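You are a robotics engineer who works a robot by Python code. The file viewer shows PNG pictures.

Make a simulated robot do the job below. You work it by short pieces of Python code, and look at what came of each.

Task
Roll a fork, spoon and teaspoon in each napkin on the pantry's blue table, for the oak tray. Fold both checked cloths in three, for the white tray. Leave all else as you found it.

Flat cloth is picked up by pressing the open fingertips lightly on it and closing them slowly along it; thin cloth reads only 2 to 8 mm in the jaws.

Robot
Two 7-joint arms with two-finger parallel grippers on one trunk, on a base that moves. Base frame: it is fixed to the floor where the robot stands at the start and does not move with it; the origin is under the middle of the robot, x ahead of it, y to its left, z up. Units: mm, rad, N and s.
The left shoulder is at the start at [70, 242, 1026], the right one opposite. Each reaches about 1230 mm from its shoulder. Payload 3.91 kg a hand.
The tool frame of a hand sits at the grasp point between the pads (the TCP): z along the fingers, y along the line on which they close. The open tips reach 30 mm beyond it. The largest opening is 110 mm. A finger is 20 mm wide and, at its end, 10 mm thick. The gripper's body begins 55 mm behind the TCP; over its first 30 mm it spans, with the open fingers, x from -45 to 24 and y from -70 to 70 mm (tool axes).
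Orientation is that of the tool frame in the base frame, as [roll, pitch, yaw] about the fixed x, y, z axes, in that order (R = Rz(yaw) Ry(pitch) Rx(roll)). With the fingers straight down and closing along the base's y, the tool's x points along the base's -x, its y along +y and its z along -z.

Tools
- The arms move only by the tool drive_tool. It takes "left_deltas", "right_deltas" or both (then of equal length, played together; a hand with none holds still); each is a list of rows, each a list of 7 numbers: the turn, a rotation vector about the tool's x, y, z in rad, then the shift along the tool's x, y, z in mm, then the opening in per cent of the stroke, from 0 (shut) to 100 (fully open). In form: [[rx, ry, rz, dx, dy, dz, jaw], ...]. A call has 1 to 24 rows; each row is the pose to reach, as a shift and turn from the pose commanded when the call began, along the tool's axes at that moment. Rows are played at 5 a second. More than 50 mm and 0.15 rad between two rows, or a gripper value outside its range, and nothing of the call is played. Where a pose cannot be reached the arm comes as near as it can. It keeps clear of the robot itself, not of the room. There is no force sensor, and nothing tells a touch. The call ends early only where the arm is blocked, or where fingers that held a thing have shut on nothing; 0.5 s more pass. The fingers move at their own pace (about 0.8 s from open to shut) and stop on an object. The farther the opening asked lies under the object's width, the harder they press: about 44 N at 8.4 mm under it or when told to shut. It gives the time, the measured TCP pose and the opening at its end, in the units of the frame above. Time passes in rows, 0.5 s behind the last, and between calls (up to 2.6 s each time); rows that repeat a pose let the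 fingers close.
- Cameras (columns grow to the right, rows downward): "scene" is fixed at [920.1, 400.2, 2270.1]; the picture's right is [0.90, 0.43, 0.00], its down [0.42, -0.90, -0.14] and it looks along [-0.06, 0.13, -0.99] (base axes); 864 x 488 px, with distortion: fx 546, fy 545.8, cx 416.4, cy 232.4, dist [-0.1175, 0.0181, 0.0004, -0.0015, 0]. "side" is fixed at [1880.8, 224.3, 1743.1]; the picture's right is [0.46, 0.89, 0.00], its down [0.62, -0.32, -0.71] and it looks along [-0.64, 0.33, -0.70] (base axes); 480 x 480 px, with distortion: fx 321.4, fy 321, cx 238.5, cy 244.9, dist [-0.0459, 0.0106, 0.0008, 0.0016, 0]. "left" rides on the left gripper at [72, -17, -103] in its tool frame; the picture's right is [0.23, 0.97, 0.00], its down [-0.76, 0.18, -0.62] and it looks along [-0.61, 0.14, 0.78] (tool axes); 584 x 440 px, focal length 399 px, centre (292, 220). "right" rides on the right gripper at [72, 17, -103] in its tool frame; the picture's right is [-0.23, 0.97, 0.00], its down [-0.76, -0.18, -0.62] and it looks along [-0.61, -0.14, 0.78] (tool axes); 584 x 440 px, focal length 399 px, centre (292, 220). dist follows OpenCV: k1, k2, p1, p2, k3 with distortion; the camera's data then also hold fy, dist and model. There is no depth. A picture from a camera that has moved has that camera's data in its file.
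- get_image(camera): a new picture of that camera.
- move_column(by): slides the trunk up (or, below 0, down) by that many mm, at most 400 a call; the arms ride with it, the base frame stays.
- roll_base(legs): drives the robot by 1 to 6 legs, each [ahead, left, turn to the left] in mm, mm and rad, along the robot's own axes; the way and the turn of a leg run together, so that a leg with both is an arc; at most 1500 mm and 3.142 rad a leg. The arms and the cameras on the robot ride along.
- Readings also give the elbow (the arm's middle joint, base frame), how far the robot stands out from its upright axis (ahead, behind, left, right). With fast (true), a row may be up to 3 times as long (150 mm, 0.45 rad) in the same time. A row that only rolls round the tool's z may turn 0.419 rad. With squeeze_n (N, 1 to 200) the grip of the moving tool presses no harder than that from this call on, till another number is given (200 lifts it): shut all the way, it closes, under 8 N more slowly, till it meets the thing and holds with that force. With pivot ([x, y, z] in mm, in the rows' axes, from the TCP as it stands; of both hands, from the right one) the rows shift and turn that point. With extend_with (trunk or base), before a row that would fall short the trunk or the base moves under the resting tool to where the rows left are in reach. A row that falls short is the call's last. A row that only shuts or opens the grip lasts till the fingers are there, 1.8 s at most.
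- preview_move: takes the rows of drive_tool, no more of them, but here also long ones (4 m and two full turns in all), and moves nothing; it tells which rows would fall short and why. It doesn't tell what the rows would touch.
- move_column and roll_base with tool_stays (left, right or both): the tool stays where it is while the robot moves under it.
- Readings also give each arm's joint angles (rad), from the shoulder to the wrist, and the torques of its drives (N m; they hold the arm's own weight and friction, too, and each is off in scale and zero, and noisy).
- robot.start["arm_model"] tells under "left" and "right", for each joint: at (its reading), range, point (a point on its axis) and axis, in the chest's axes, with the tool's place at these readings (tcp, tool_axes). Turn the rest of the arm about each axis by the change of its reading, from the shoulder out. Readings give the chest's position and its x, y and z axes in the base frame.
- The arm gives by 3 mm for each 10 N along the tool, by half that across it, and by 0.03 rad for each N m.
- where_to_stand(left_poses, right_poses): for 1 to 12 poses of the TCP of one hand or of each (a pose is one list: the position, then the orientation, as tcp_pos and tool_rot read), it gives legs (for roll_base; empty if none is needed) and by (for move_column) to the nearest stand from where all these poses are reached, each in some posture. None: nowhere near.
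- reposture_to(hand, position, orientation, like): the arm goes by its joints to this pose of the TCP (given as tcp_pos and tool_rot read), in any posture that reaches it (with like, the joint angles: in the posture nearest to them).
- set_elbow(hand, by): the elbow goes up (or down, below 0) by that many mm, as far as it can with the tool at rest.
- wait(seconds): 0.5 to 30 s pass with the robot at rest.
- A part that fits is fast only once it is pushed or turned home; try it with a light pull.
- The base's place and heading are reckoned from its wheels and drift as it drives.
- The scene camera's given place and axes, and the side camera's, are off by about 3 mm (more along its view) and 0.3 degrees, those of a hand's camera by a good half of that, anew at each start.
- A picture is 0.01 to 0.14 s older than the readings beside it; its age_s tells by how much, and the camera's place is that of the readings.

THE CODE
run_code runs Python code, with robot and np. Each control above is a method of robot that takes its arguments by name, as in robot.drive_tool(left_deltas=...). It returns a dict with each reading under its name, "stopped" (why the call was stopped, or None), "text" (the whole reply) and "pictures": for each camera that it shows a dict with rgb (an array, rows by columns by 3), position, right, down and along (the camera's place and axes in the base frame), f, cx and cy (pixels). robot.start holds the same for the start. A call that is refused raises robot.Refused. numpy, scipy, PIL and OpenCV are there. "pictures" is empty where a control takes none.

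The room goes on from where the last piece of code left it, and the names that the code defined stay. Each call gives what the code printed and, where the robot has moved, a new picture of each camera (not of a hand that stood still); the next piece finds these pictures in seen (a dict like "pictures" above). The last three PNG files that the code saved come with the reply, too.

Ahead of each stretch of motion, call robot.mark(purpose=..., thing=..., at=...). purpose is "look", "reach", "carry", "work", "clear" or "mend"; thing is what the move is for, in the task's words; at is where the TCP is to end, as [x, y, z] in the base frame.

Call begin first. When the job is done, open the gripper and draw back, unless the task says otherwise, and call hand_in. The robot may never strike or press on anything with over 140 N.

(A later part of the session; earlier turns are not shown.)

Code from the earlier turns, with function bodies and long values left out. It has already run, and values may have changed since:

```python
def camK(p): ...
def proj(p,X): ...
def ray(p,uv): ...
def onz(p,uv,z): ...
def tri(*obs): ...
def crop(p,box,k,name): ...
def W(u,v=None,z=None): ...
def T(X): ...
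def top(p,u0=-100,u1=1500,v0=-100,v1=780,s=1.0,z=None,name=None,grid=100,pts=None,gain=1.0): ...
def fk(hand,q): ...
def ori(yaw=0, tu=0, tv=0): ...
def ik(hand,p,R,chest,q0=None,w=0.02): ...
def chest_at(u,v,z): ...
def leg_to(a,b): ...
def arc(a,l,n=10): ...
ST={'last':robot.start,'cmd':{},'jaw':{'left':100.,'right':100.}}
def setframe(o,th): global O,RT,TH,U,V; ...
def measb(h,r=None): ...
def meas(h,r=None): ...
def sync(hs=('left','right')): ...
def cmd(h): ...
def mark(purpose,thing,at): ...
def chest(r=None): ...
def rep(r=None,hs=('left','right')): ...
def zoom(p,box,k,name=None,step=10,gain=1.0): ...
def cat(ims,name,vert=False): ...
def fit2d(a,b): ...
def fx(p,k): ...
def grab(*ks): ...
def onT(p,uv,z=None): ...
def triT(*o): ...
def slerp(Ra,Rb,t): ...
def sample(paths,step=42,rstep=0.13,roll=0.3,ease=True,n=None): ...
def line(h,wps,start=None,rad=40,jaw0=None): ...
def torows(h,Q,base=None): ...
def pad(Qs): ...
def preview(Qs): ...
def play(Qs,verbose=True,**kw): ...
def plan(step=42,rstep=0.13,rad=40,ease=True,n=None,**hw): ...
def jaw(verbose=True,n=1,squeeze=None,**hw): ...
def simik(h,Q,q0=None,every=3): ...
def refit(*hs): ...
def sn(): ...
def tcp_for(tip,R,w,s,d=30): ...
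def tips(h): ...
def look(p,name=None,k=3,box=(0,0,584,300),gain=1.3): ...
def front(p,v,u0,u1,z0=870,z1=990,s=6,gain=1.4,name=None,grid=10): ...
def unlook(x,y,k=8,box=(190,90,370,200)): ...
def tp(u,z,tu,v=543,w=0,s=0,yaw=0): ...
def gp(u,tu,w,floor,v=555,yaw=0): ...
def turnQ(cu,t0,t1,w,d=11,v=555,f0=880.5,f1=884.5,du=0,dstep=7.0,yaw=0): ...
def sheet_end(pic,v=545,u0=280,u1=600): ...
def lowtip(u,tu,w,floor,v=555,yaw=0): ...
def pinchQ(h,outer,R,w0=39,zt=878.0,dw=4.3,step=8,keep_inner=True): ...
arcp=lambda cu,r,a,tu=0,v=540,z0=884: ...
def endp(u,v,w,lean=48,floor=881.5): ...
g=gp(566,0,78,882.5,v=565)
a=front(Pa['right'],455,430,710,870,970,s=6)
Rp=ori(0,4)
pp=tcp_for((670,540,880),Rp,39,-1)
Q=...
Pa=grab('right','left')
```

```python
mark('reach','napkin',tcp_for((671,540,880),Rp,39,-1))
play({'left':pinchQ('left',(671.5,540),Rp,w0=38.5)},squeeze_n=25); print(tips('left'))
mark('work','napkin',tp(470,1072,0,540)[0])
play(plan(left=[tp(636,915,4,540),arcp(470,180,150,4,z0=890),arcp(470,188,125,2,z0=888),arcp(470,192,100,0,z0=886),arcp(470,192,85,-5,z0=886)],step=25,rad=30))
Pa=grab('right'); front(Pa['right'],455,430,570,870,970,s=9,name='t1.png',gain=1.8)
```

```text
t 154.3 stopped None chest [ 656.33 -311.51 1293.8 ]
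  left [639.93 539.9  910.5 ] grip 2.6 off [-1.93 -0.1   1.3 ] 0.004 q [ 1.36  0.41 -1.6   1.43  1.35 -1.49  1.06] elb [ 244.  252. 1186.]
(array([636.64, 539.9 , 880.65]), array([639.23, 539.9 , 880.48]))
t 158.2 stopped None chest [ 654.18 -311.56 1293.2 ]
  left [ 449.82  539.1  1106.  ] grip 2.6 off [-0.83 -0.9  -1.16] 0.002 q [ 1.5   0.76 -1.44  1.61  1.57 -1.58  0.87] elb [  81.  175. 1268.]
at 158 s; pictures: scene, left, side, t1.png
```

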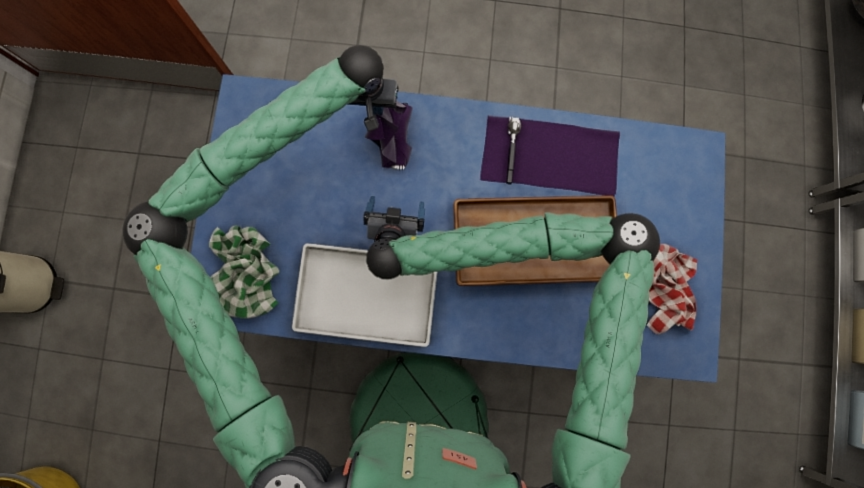

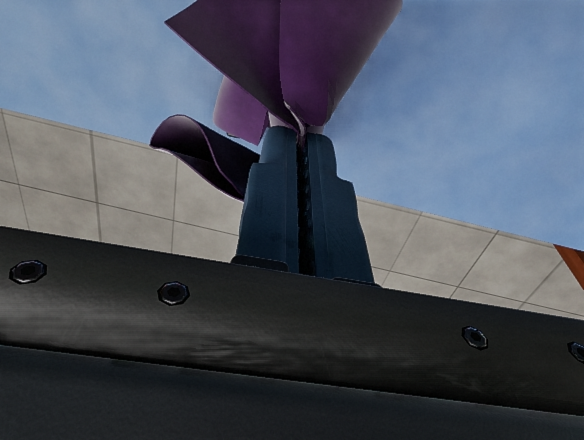

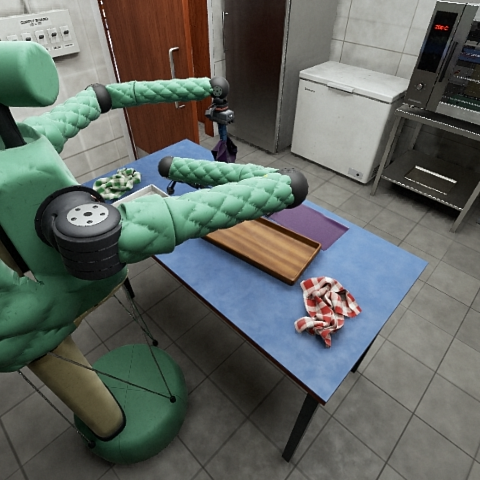

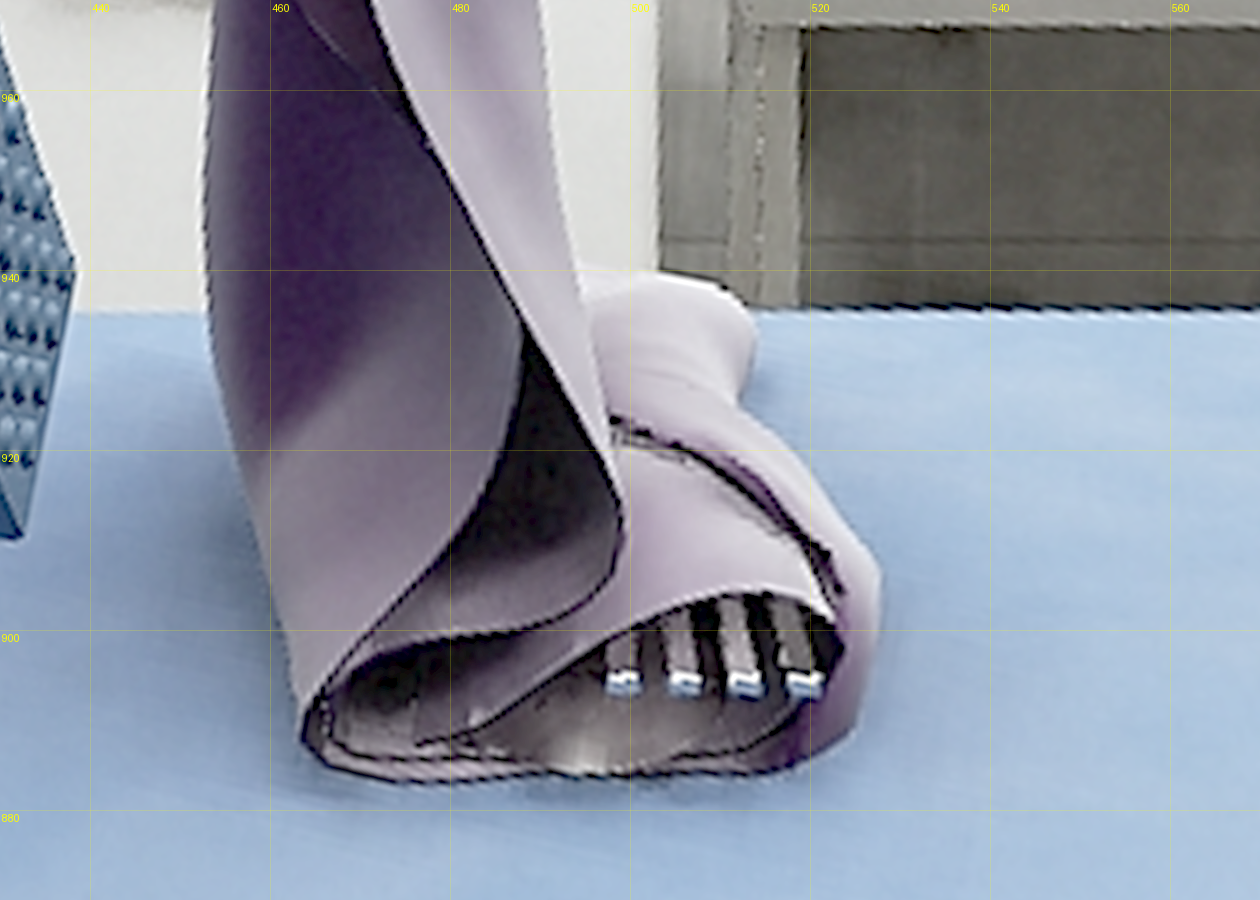

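```python
play(plan(left=[tp(482,1091,0,540),tp(520,1090,3,540)],step=15,rad=20))
Pa=grab('right','scene'); cat([front(Pa['right'],455,440,560,870,970,s=8,gain=1.8),top(Pa['scene'],420,600,430,660,s=3.5,z=900,grid=20,gain=1.8)],'t1.png')
```

```text
t 160.0 stopped None chest [ 655.08 -311.14 1296.3 ]
  left [ 520.64  539.22 1119.5 ] grip 2.6 off [-0.93 -0.78 -0.46] 0.005 q [ 1.54  0.62 -1.49  1.58  1.51 -1.67  0.98] elb [ 139.  216. 1287.]
at 160 s; pictures: scene, left, side, t1.png
```

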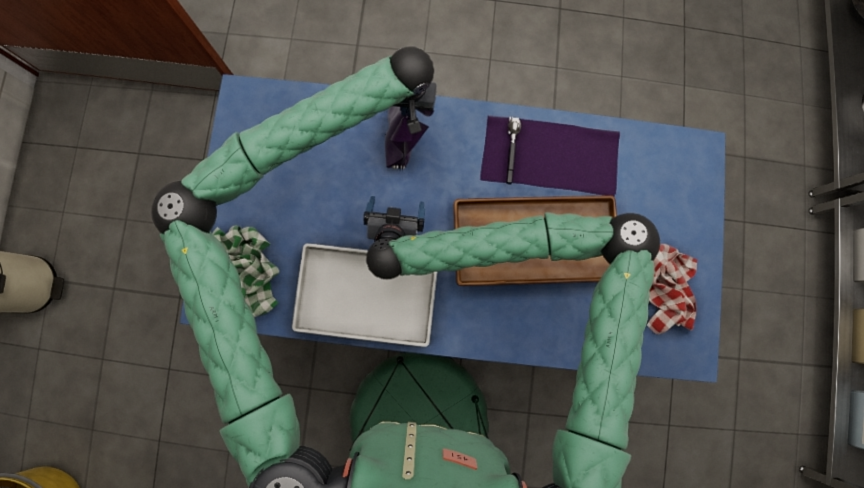

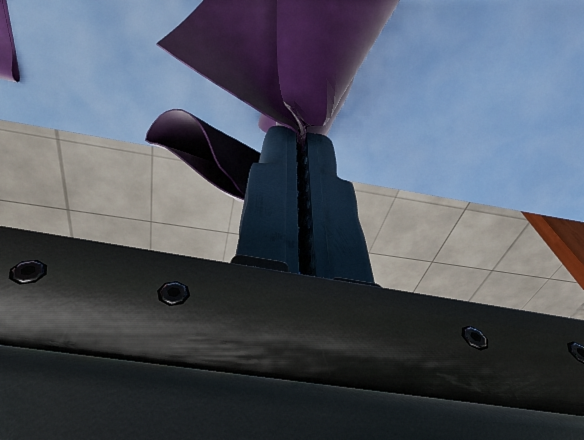

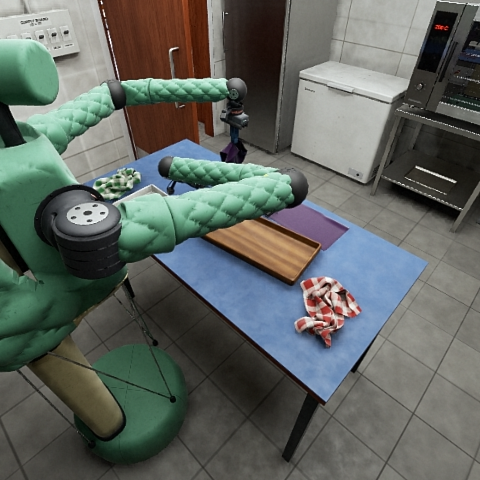

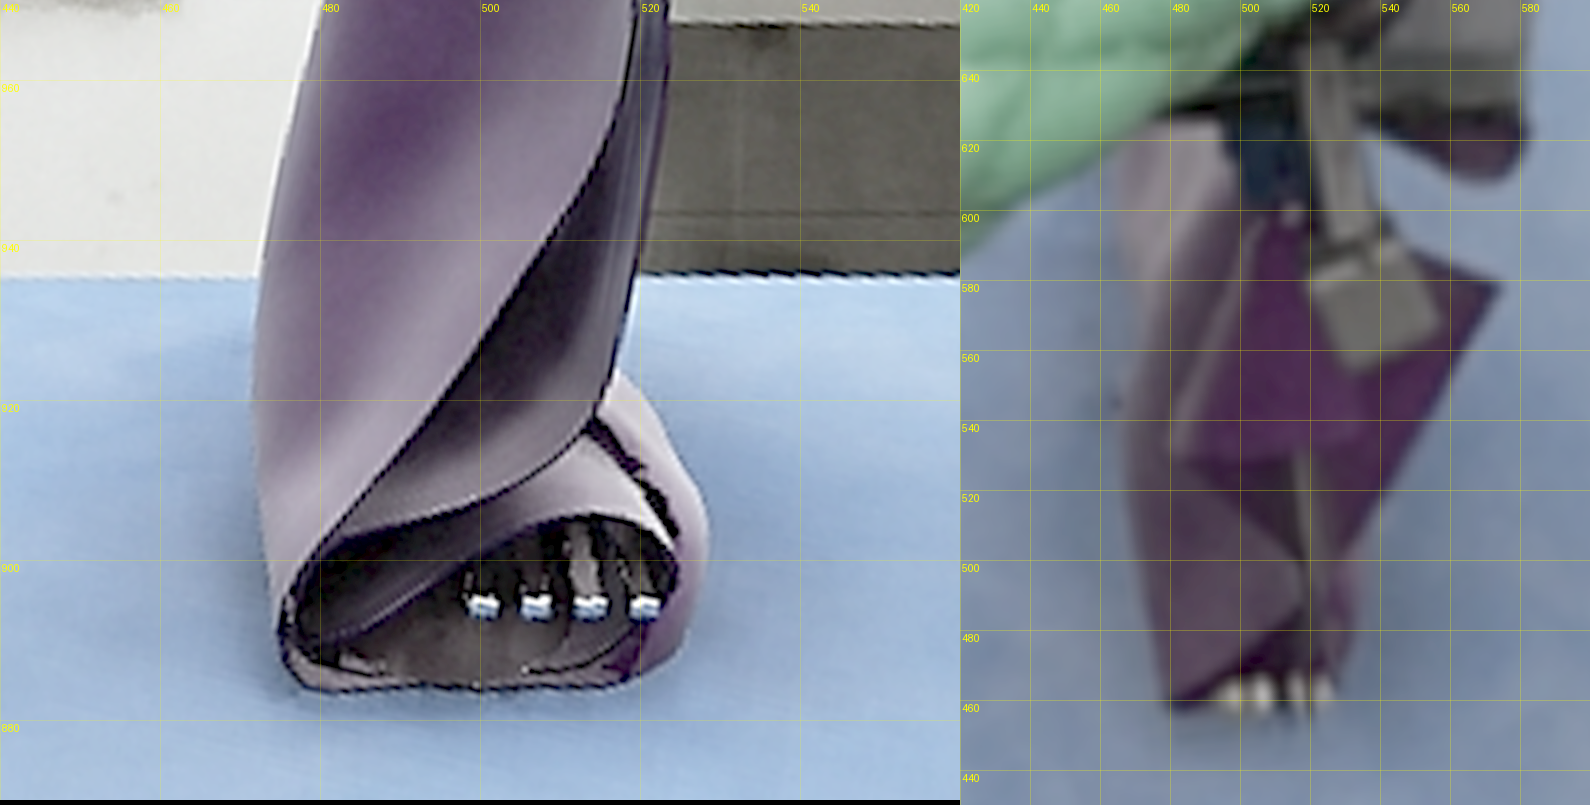

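```python
mark('work','napkin',tp(676,895,15,540)[0])
play(plan(left=[arcp(478,212,108,5,z0=886),arcp(478,212,125,8,z0=886),arcp(478,212,140,10,z0=886)],step=22,rad=30),verbose=False)
Pa=grab('right'); cat([front(Pa['right'],455,450,600,870,970,s=8,gain=1.8)],'t1.png')
```

```text
at 163 s; pictures: scene, left, side, t1.png
```

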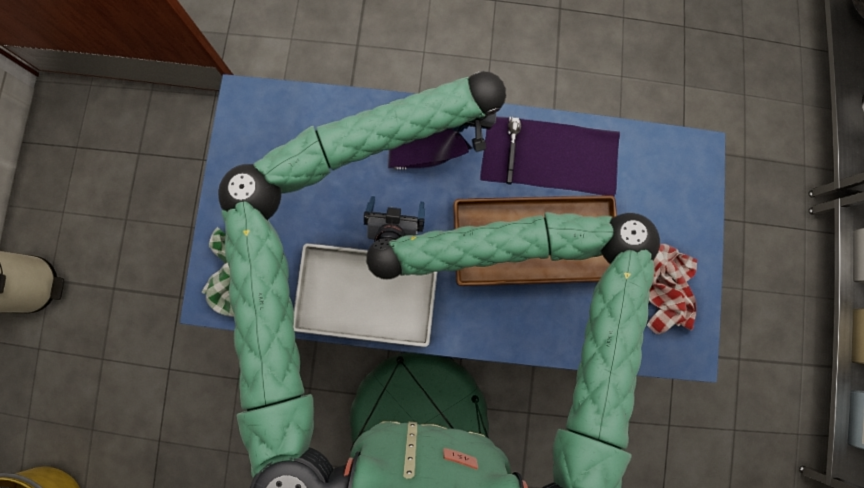

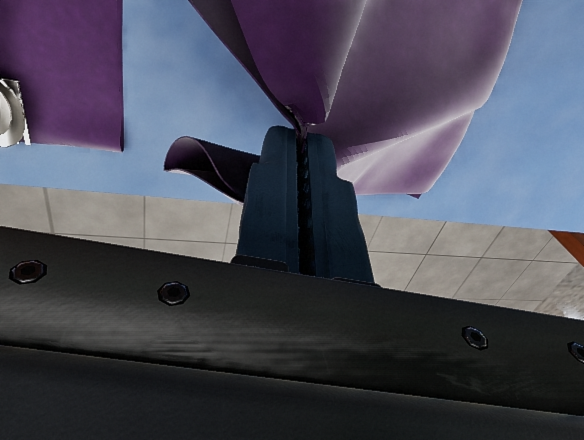

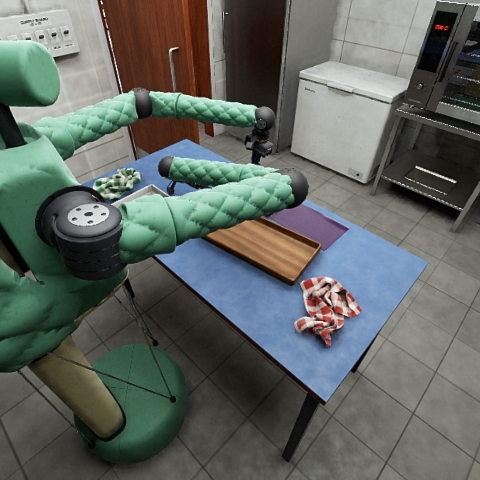

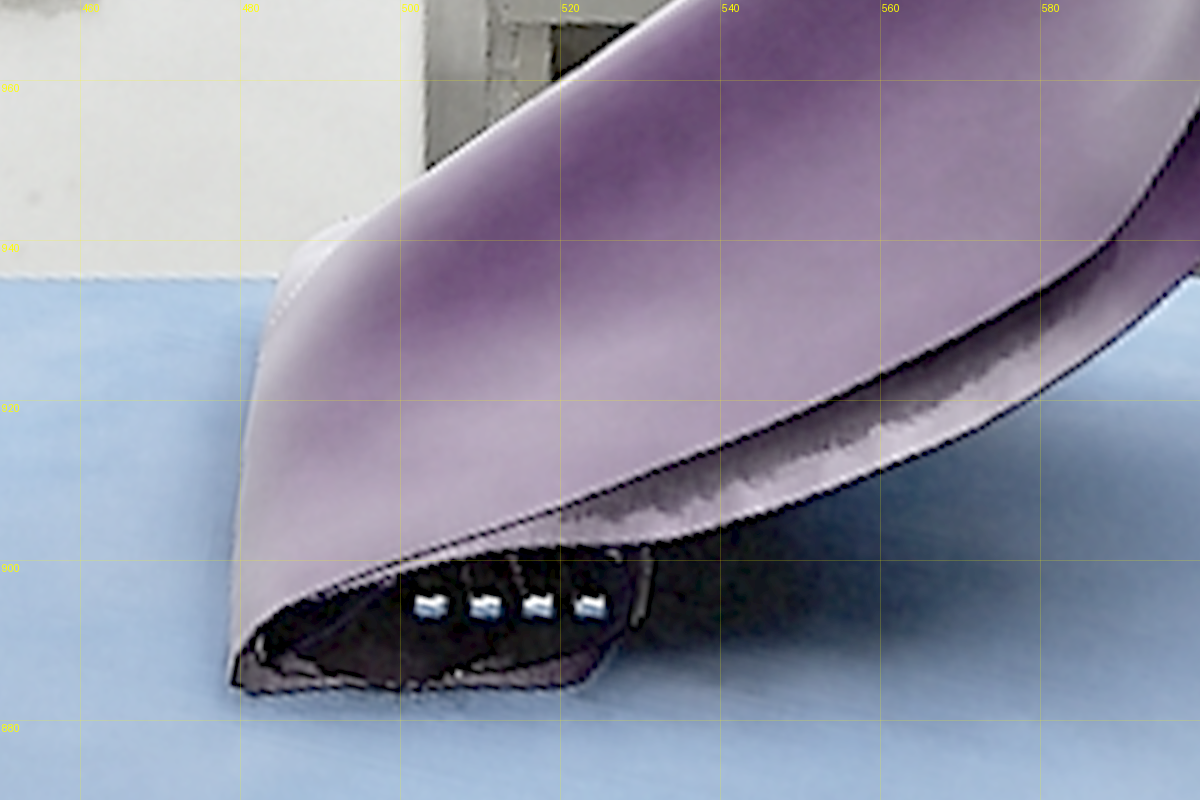

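```python
play(plan(left=[tp(675,965,12,540),tp(686,925,14,540),tp(685,892,15,540)],step=22,rad=20),verbose=False)
mark('clear','napkin',tp(685,950,10,540)[0])
jaw(left=20,verbose=False)
g=gp(500,0,66,880.5,v=555)
mark('reach','napkin roll',g[0])
play(plan(left=[(*tp(684,950,10,540),30),(g[0]+[0,0,55],g[1],66)],step=35,rad=25)); refit('left')
Pa=grab('right','left'); front(Pa['right'],455,450,730,870,970,s=6,name='t1.png')
top(Pa['left'],420,660,470,660,s=4.5,z=895,grid=20,name='t2.png',gain=1.5)
```

```text
t 168.1 stopped None chest [ 654.6  -311.29 1293.5 ]
  left [499.38 554.31 964.6 ] grip 65.5 off [-0.62 -0.69 -0.9 ] 0.009 q [ 1.4   0.64 -1.55  1.51  1.44 -1.47  0.91] elb [ 135.  206. 1216.]
at 168 s; pictures: scene, left, side, t1.png, t2.png
```

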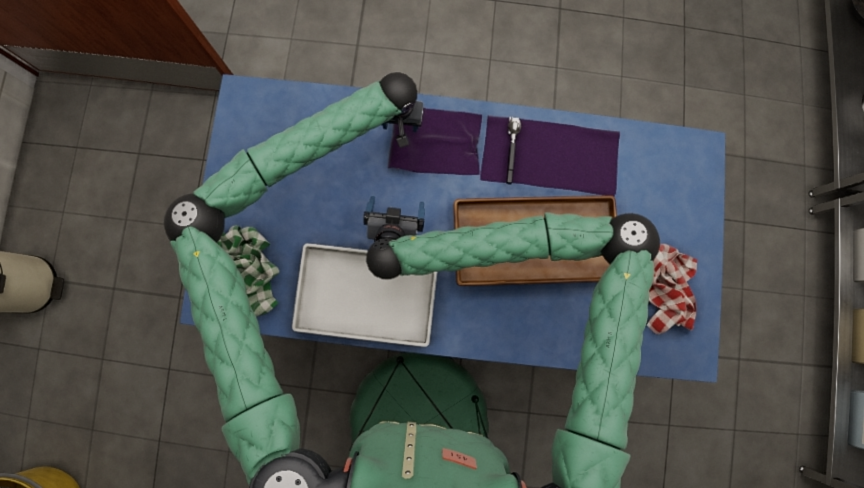

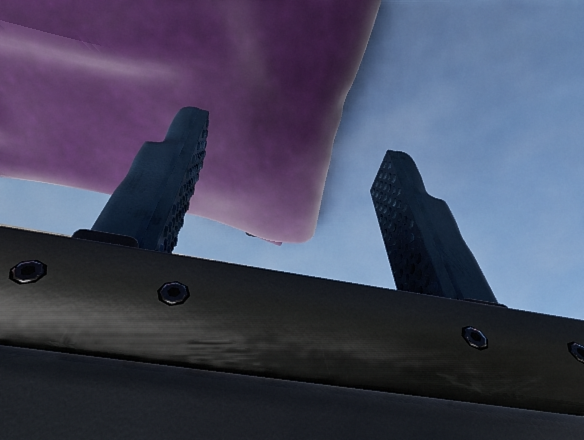

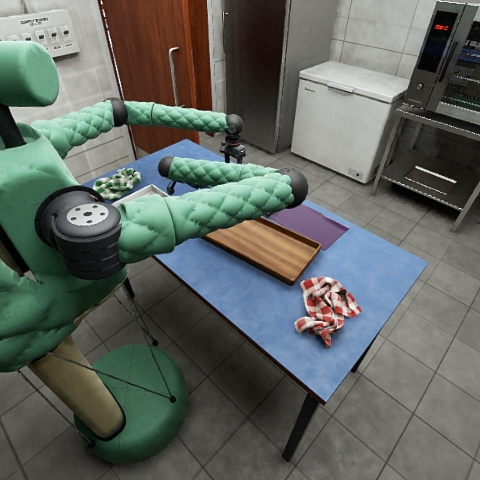

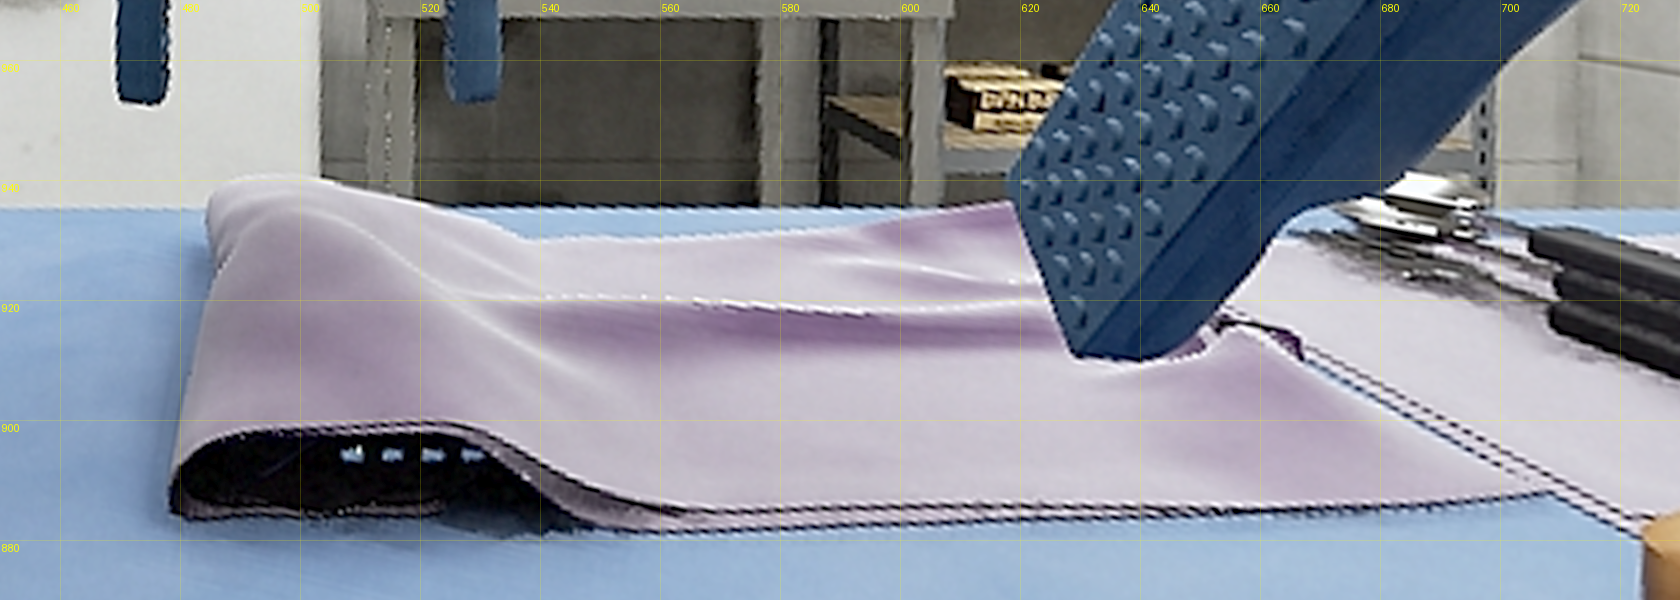

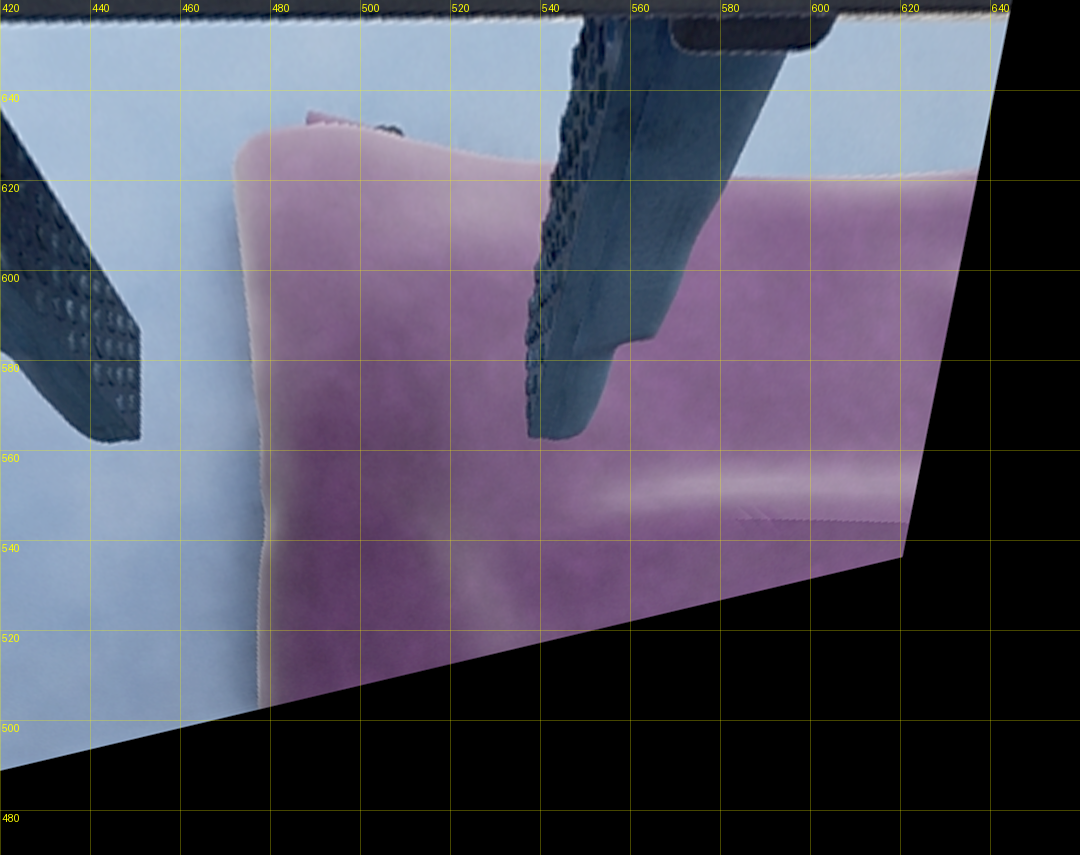

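```python
g=gp(497.5,0,50,882.5,v=553)
Q=plan(left=[(g[0]+[0,0,30],g[1],51),g],step=18,rad=10)['left']+[gp(u,0,w,882.3,v=553) for u,w in ((499,44),(500.5,38))]
p,R,_=gp(501,0,34,882.3,v=553); Q+=[(p,R,0)]*6
r=play({'left':Q},squeeze_n=18)
mark('work','napkin roll',gp(530,0,30,886,v=553)[0])
play(plan(left=[((501,553,945),None)],step=15))
Pa=grab('right'); front(Pa['right'],455,450,730,870,1000,s=6,name='t1.png',gain=1.8)
```

```text
t 171.4 stopped None chest [ 654.26 -311.91 1294.3 ]
  left [499.   552.43 914.1 ] grip 19.2 off [-2.   -0.57  1.8 ] 0.007 q [ 1.35  0.63 -1.58  1.49  1.39 -1.41  0.91] elb [ 139.  204. 1195.]
t 173.2 stopped None chest [ 654.48 -311.03 1294.2 ]
  left [499.58 552.85 944.  ] grip 19.0 off [-1.42 -0.15 -1.  ] 0.004 q [ 1.38  0.63 -1.56  1.51  1.41 -1.45  0.9 ] elb [ 137.  205. 1207.]
at 173 s; pictures: scene, left, side, t1.png
```

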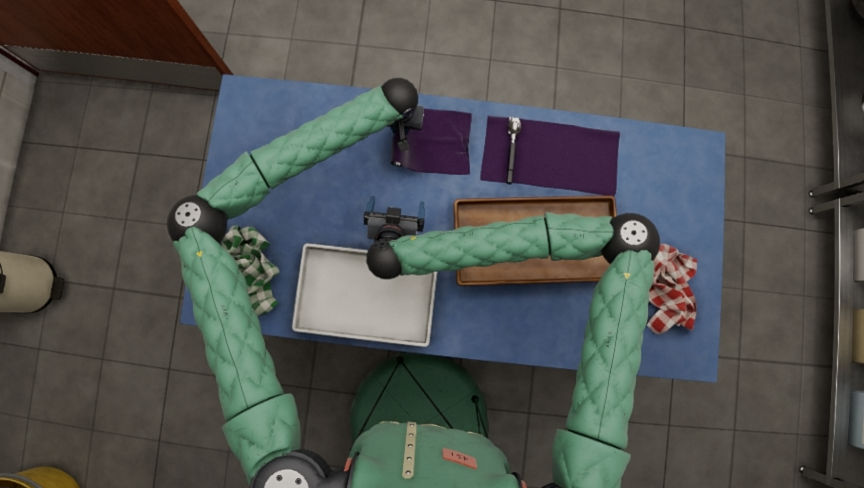

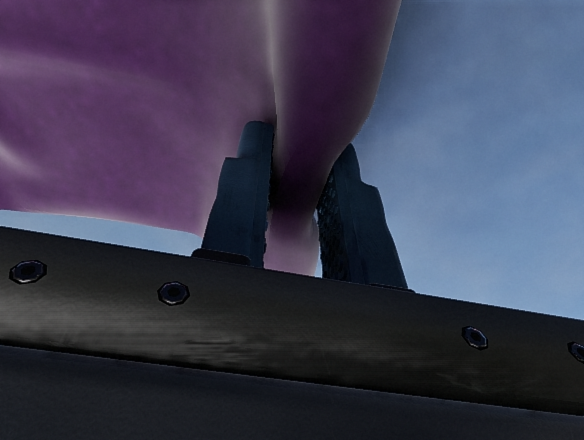

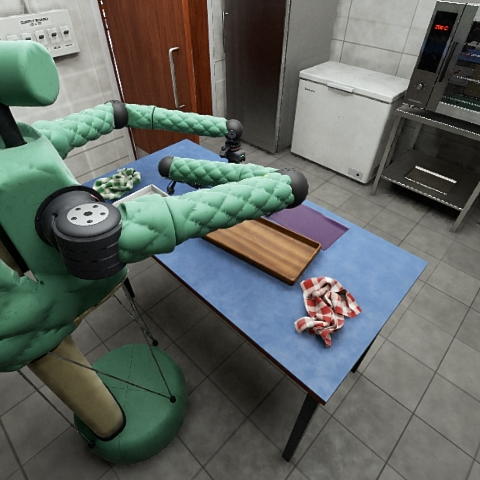

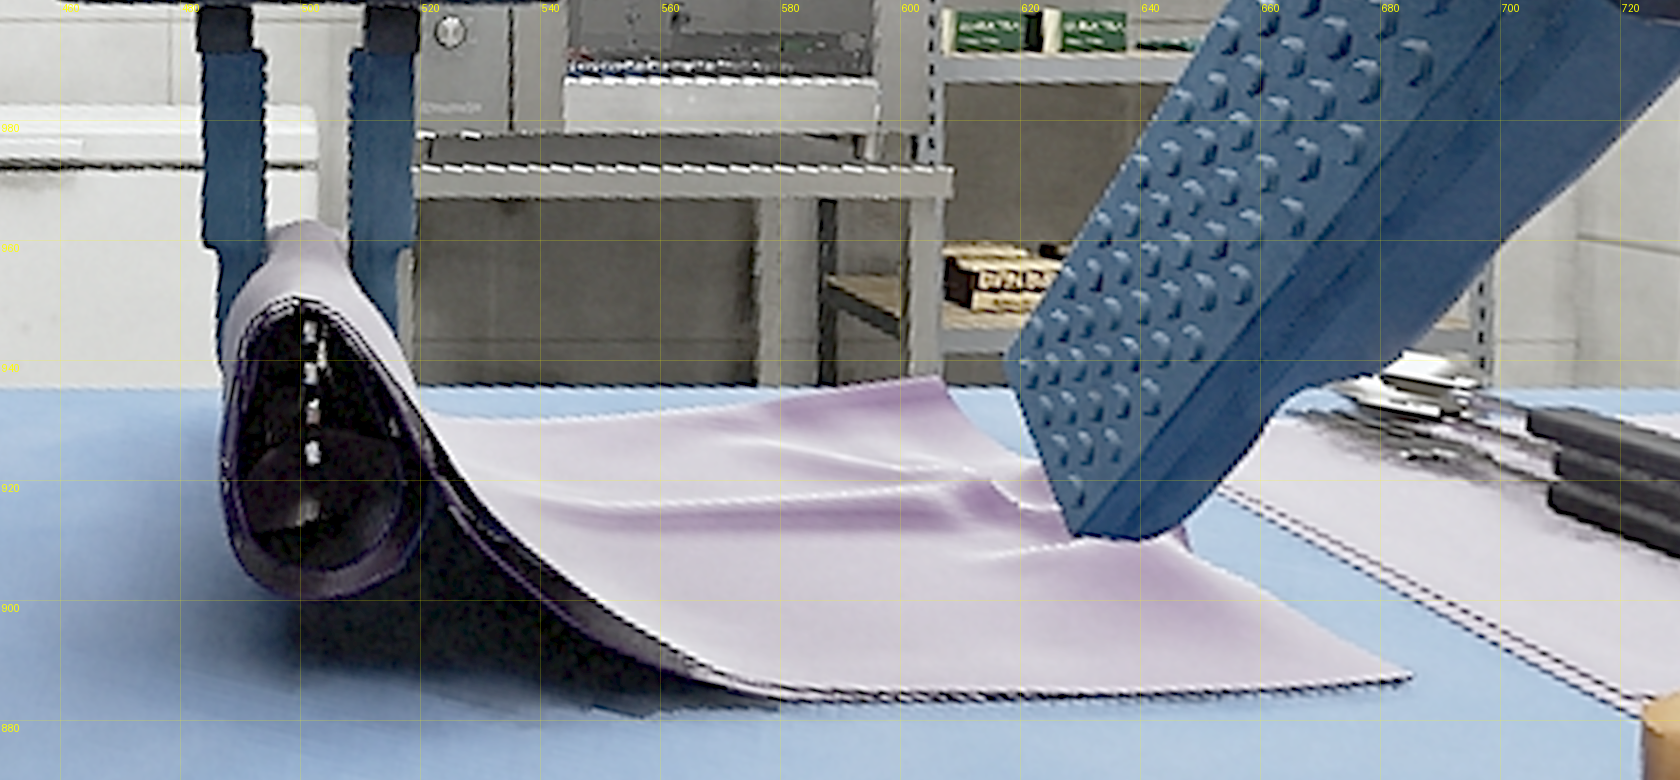

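```python
play(plan(left=[((470,553,1040),None),((425,553,1115),None)],step=30,rad=40),verbose=False)
Pa=grab('right'); a=look(Pa['right'],None,k=2.5,box=(150,0,584,300))
play(plan(left=[((450,553,1075),None),((500,553,985),ori(0,-10)),tp(540,925,-25,553)],step=25,rad=40))
Pa=grab('right'); cat([a,front(Pa['right'],455,440,580,870,980,s=6,gain=1.8)],'t1.png')
```

```text
t 178.4 stopped None chest [ 654.19 -311.24 1293.8 ]
  left [526.6  552.58 951.9 ] grip 19.0 off [-0.72 -0.42 -0.29] 0.007 q [ 1.26  0.69 -1.4   1.52  1.63 -1.21  0.77] elb [ 108.  177. 1166.]
at 179 s; pictures: scene, left, side, t1.png
```

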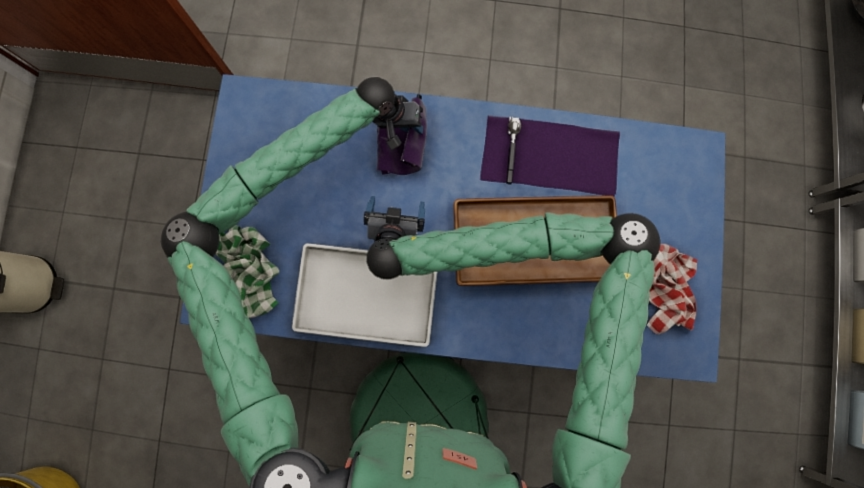

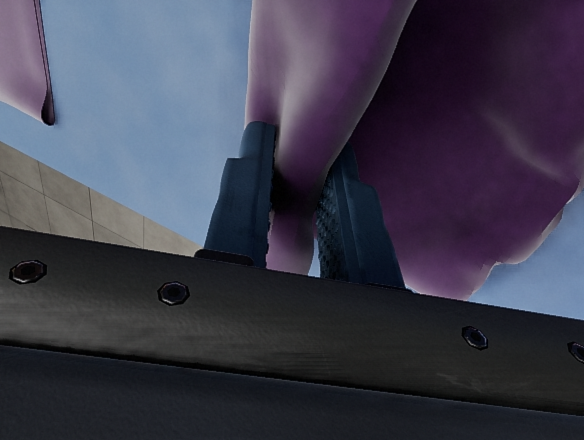

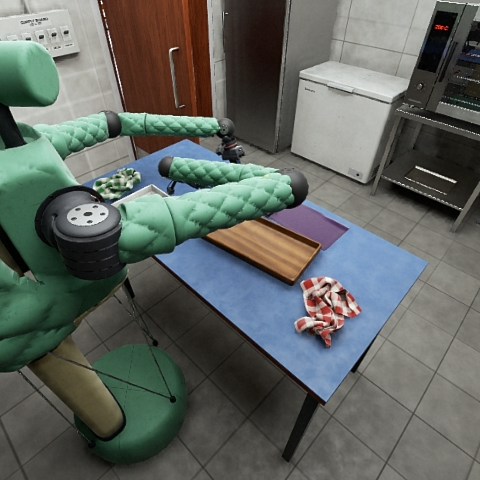

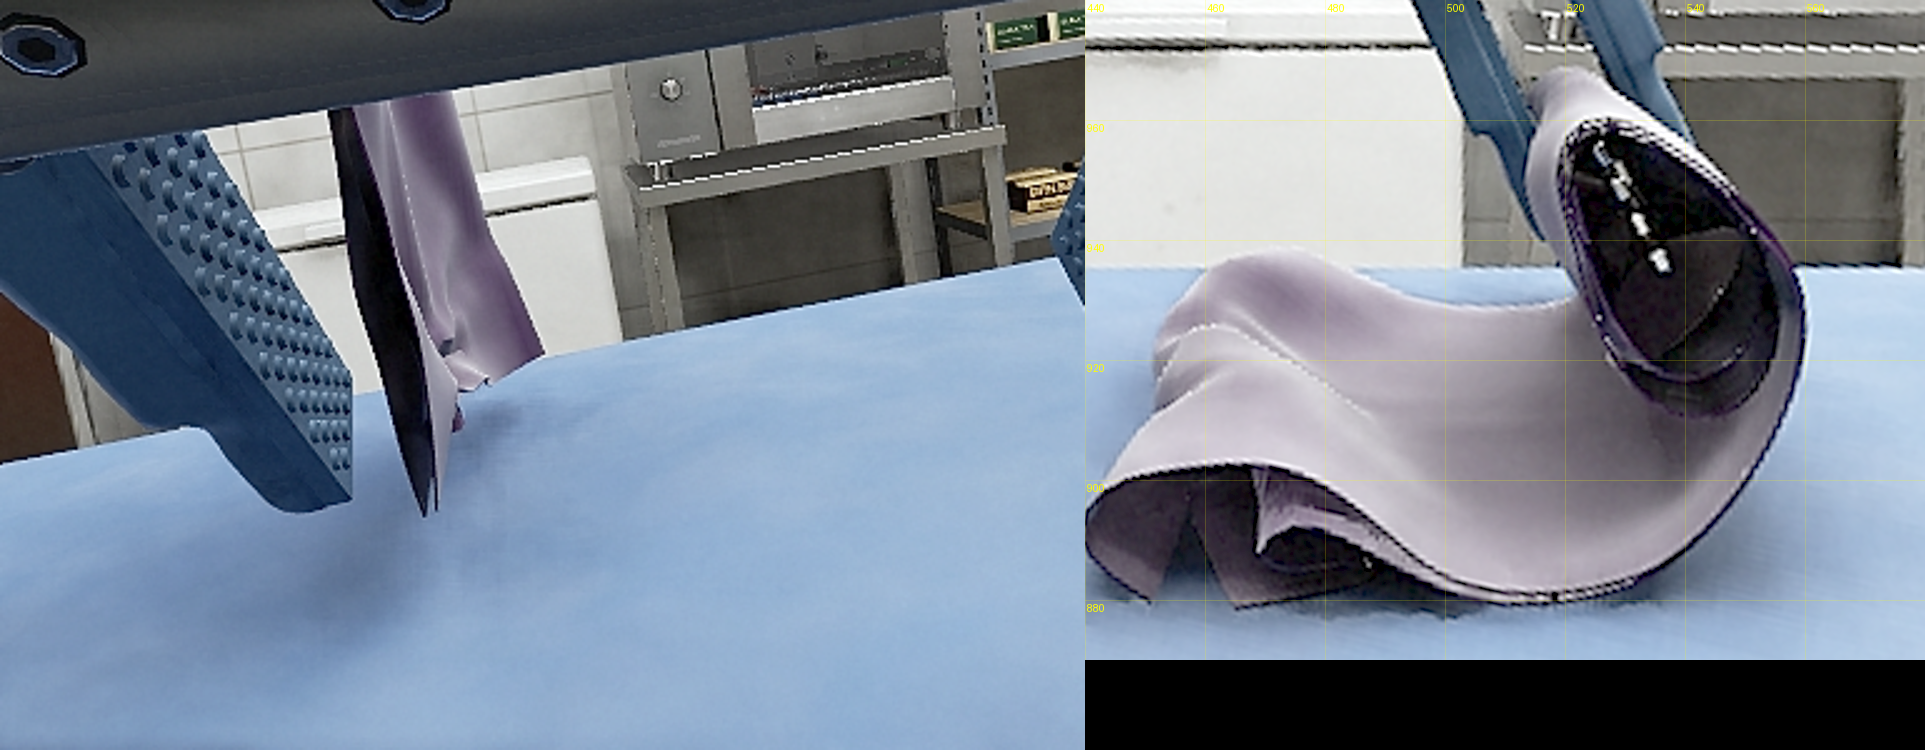

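```python
play(plan(left=[tp(585,940,-25,553),tp(635,925,-28,553)],right=[((560,335,975),None)],step=22,rad=30))
Pa=grab('right'); front(Pa['right'],455,470,690,870,980,s=6,gain=1.8,name='t1.png')
```

```text
t 182.0 stopped None chest [ 656.03 -311.18 1293.9 ]
  left [621.17 552.25 951.1 ] grip 12.5 off [ 0.25 -0.75 -0.39] 0.004 q [ 1.25  0.58 -1.39  1.49  1.61 -1.16  0.84] elb [ 161.  206. 1150.]
  right [563.01 334.64 975.4 ] grip 110.0 off [ 3.01 -0.36  0.4 ] 0.002 q [ 1.45  0.32 -1.82  2.09  0.54 -1.58  1.85] elb [1049.  256. 1220.]
at 182 s; pictures: scene, right, left, side, t1.png
```

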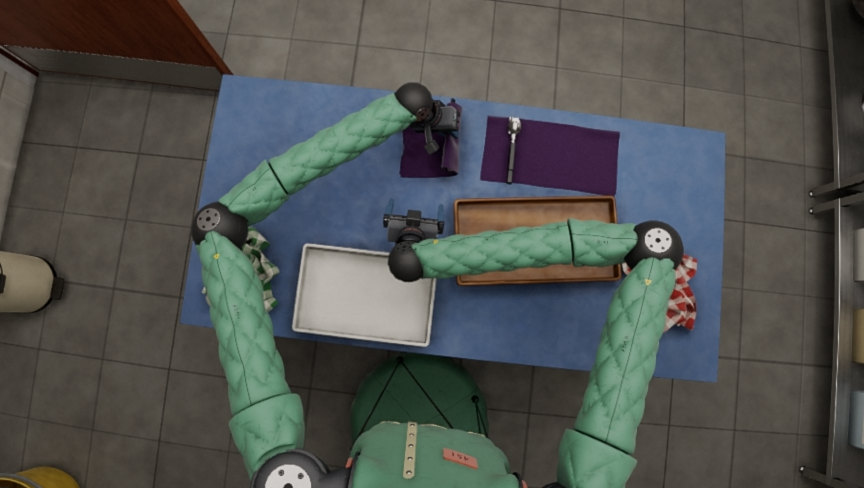

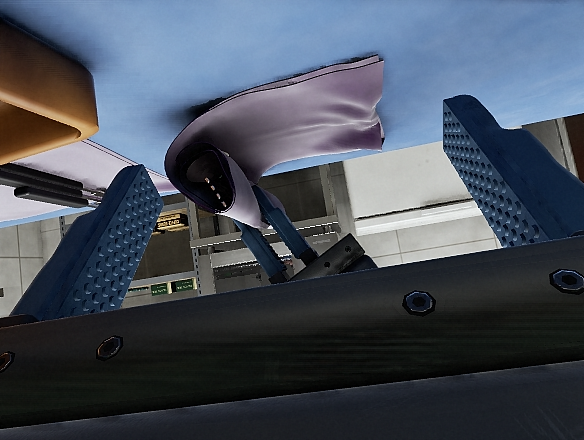

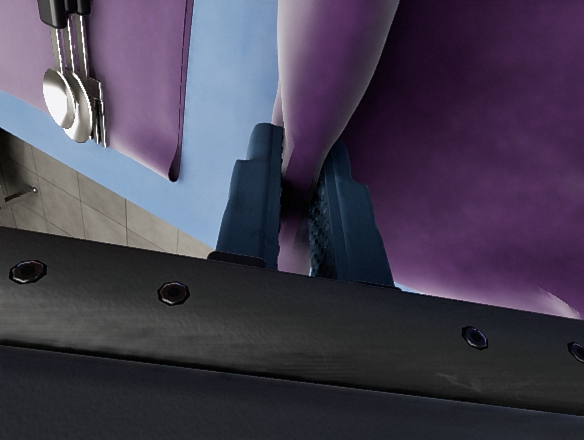

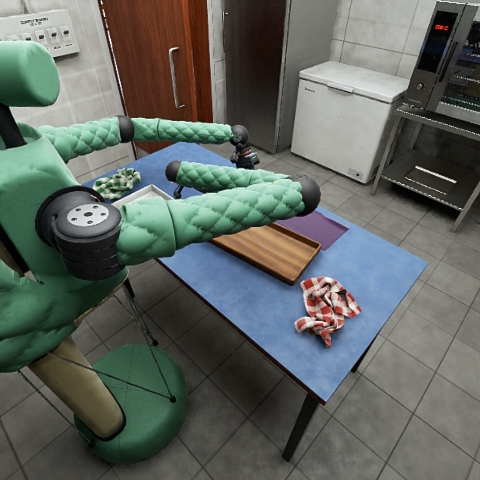

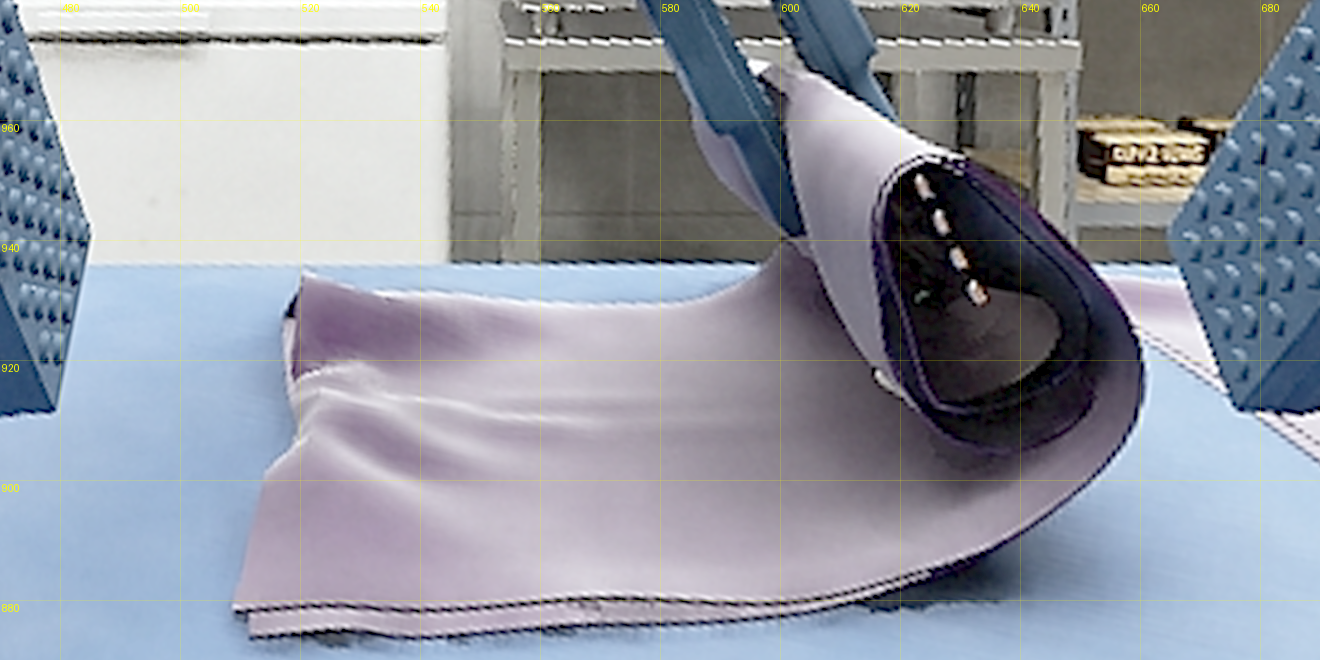

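```python
play(plan(left=[tp(644,910,-38,553),tp(648,897,-45,553)],step=10,rad=10),verbose=False); print(tips('left'),ST['last']['left_grip_width'])
Pa=grab('right'); a=front(Pa['right'],455,560,700,870,960,s=6,gain=1.8)
mark('clear','napkin roll',lowtip(590,-25,36,930,v=553)[0])
Q=[lowtip(u,-45,w,884.5,v=553) for u,w in ((641,18),(637,22),(631,26))]
Q+=sample({'left':line('left',[lowtip(605,-42,30,888,v=553),lowtip(585,-25,36,930,v=550)],start=Q[-1],rad=15)},step=18)['left']
play({'left':Q})
Pa=grab('right','scene'); cat([a,front(Pa['right'],455,560,700,870,960,s=6,gain=1.8)],'t1.png'); top(Pa['scene'],480,760,420,660,s=4,z=895,grid=20,name='t2.png',gain=1.8)
```

```text
(array([642.94, 552.85, 894.54]), array([651.79, 552.82, 903.36])) 12.5
t 186.3 stopped None chest [ 655.64 -311.35 1294.7 ]
  left [589.91 548.88 968.7 ] grip 34.3 off [ 1.28 -1.12 -0.32] 0.002 q [ 1.28  0.62 -1.4   1.52  1.61 -1.21  0.85] elb [ 142.  199. 1167.]
at 186 s; pictures: scene, left, side, t1.png, t2.png
```

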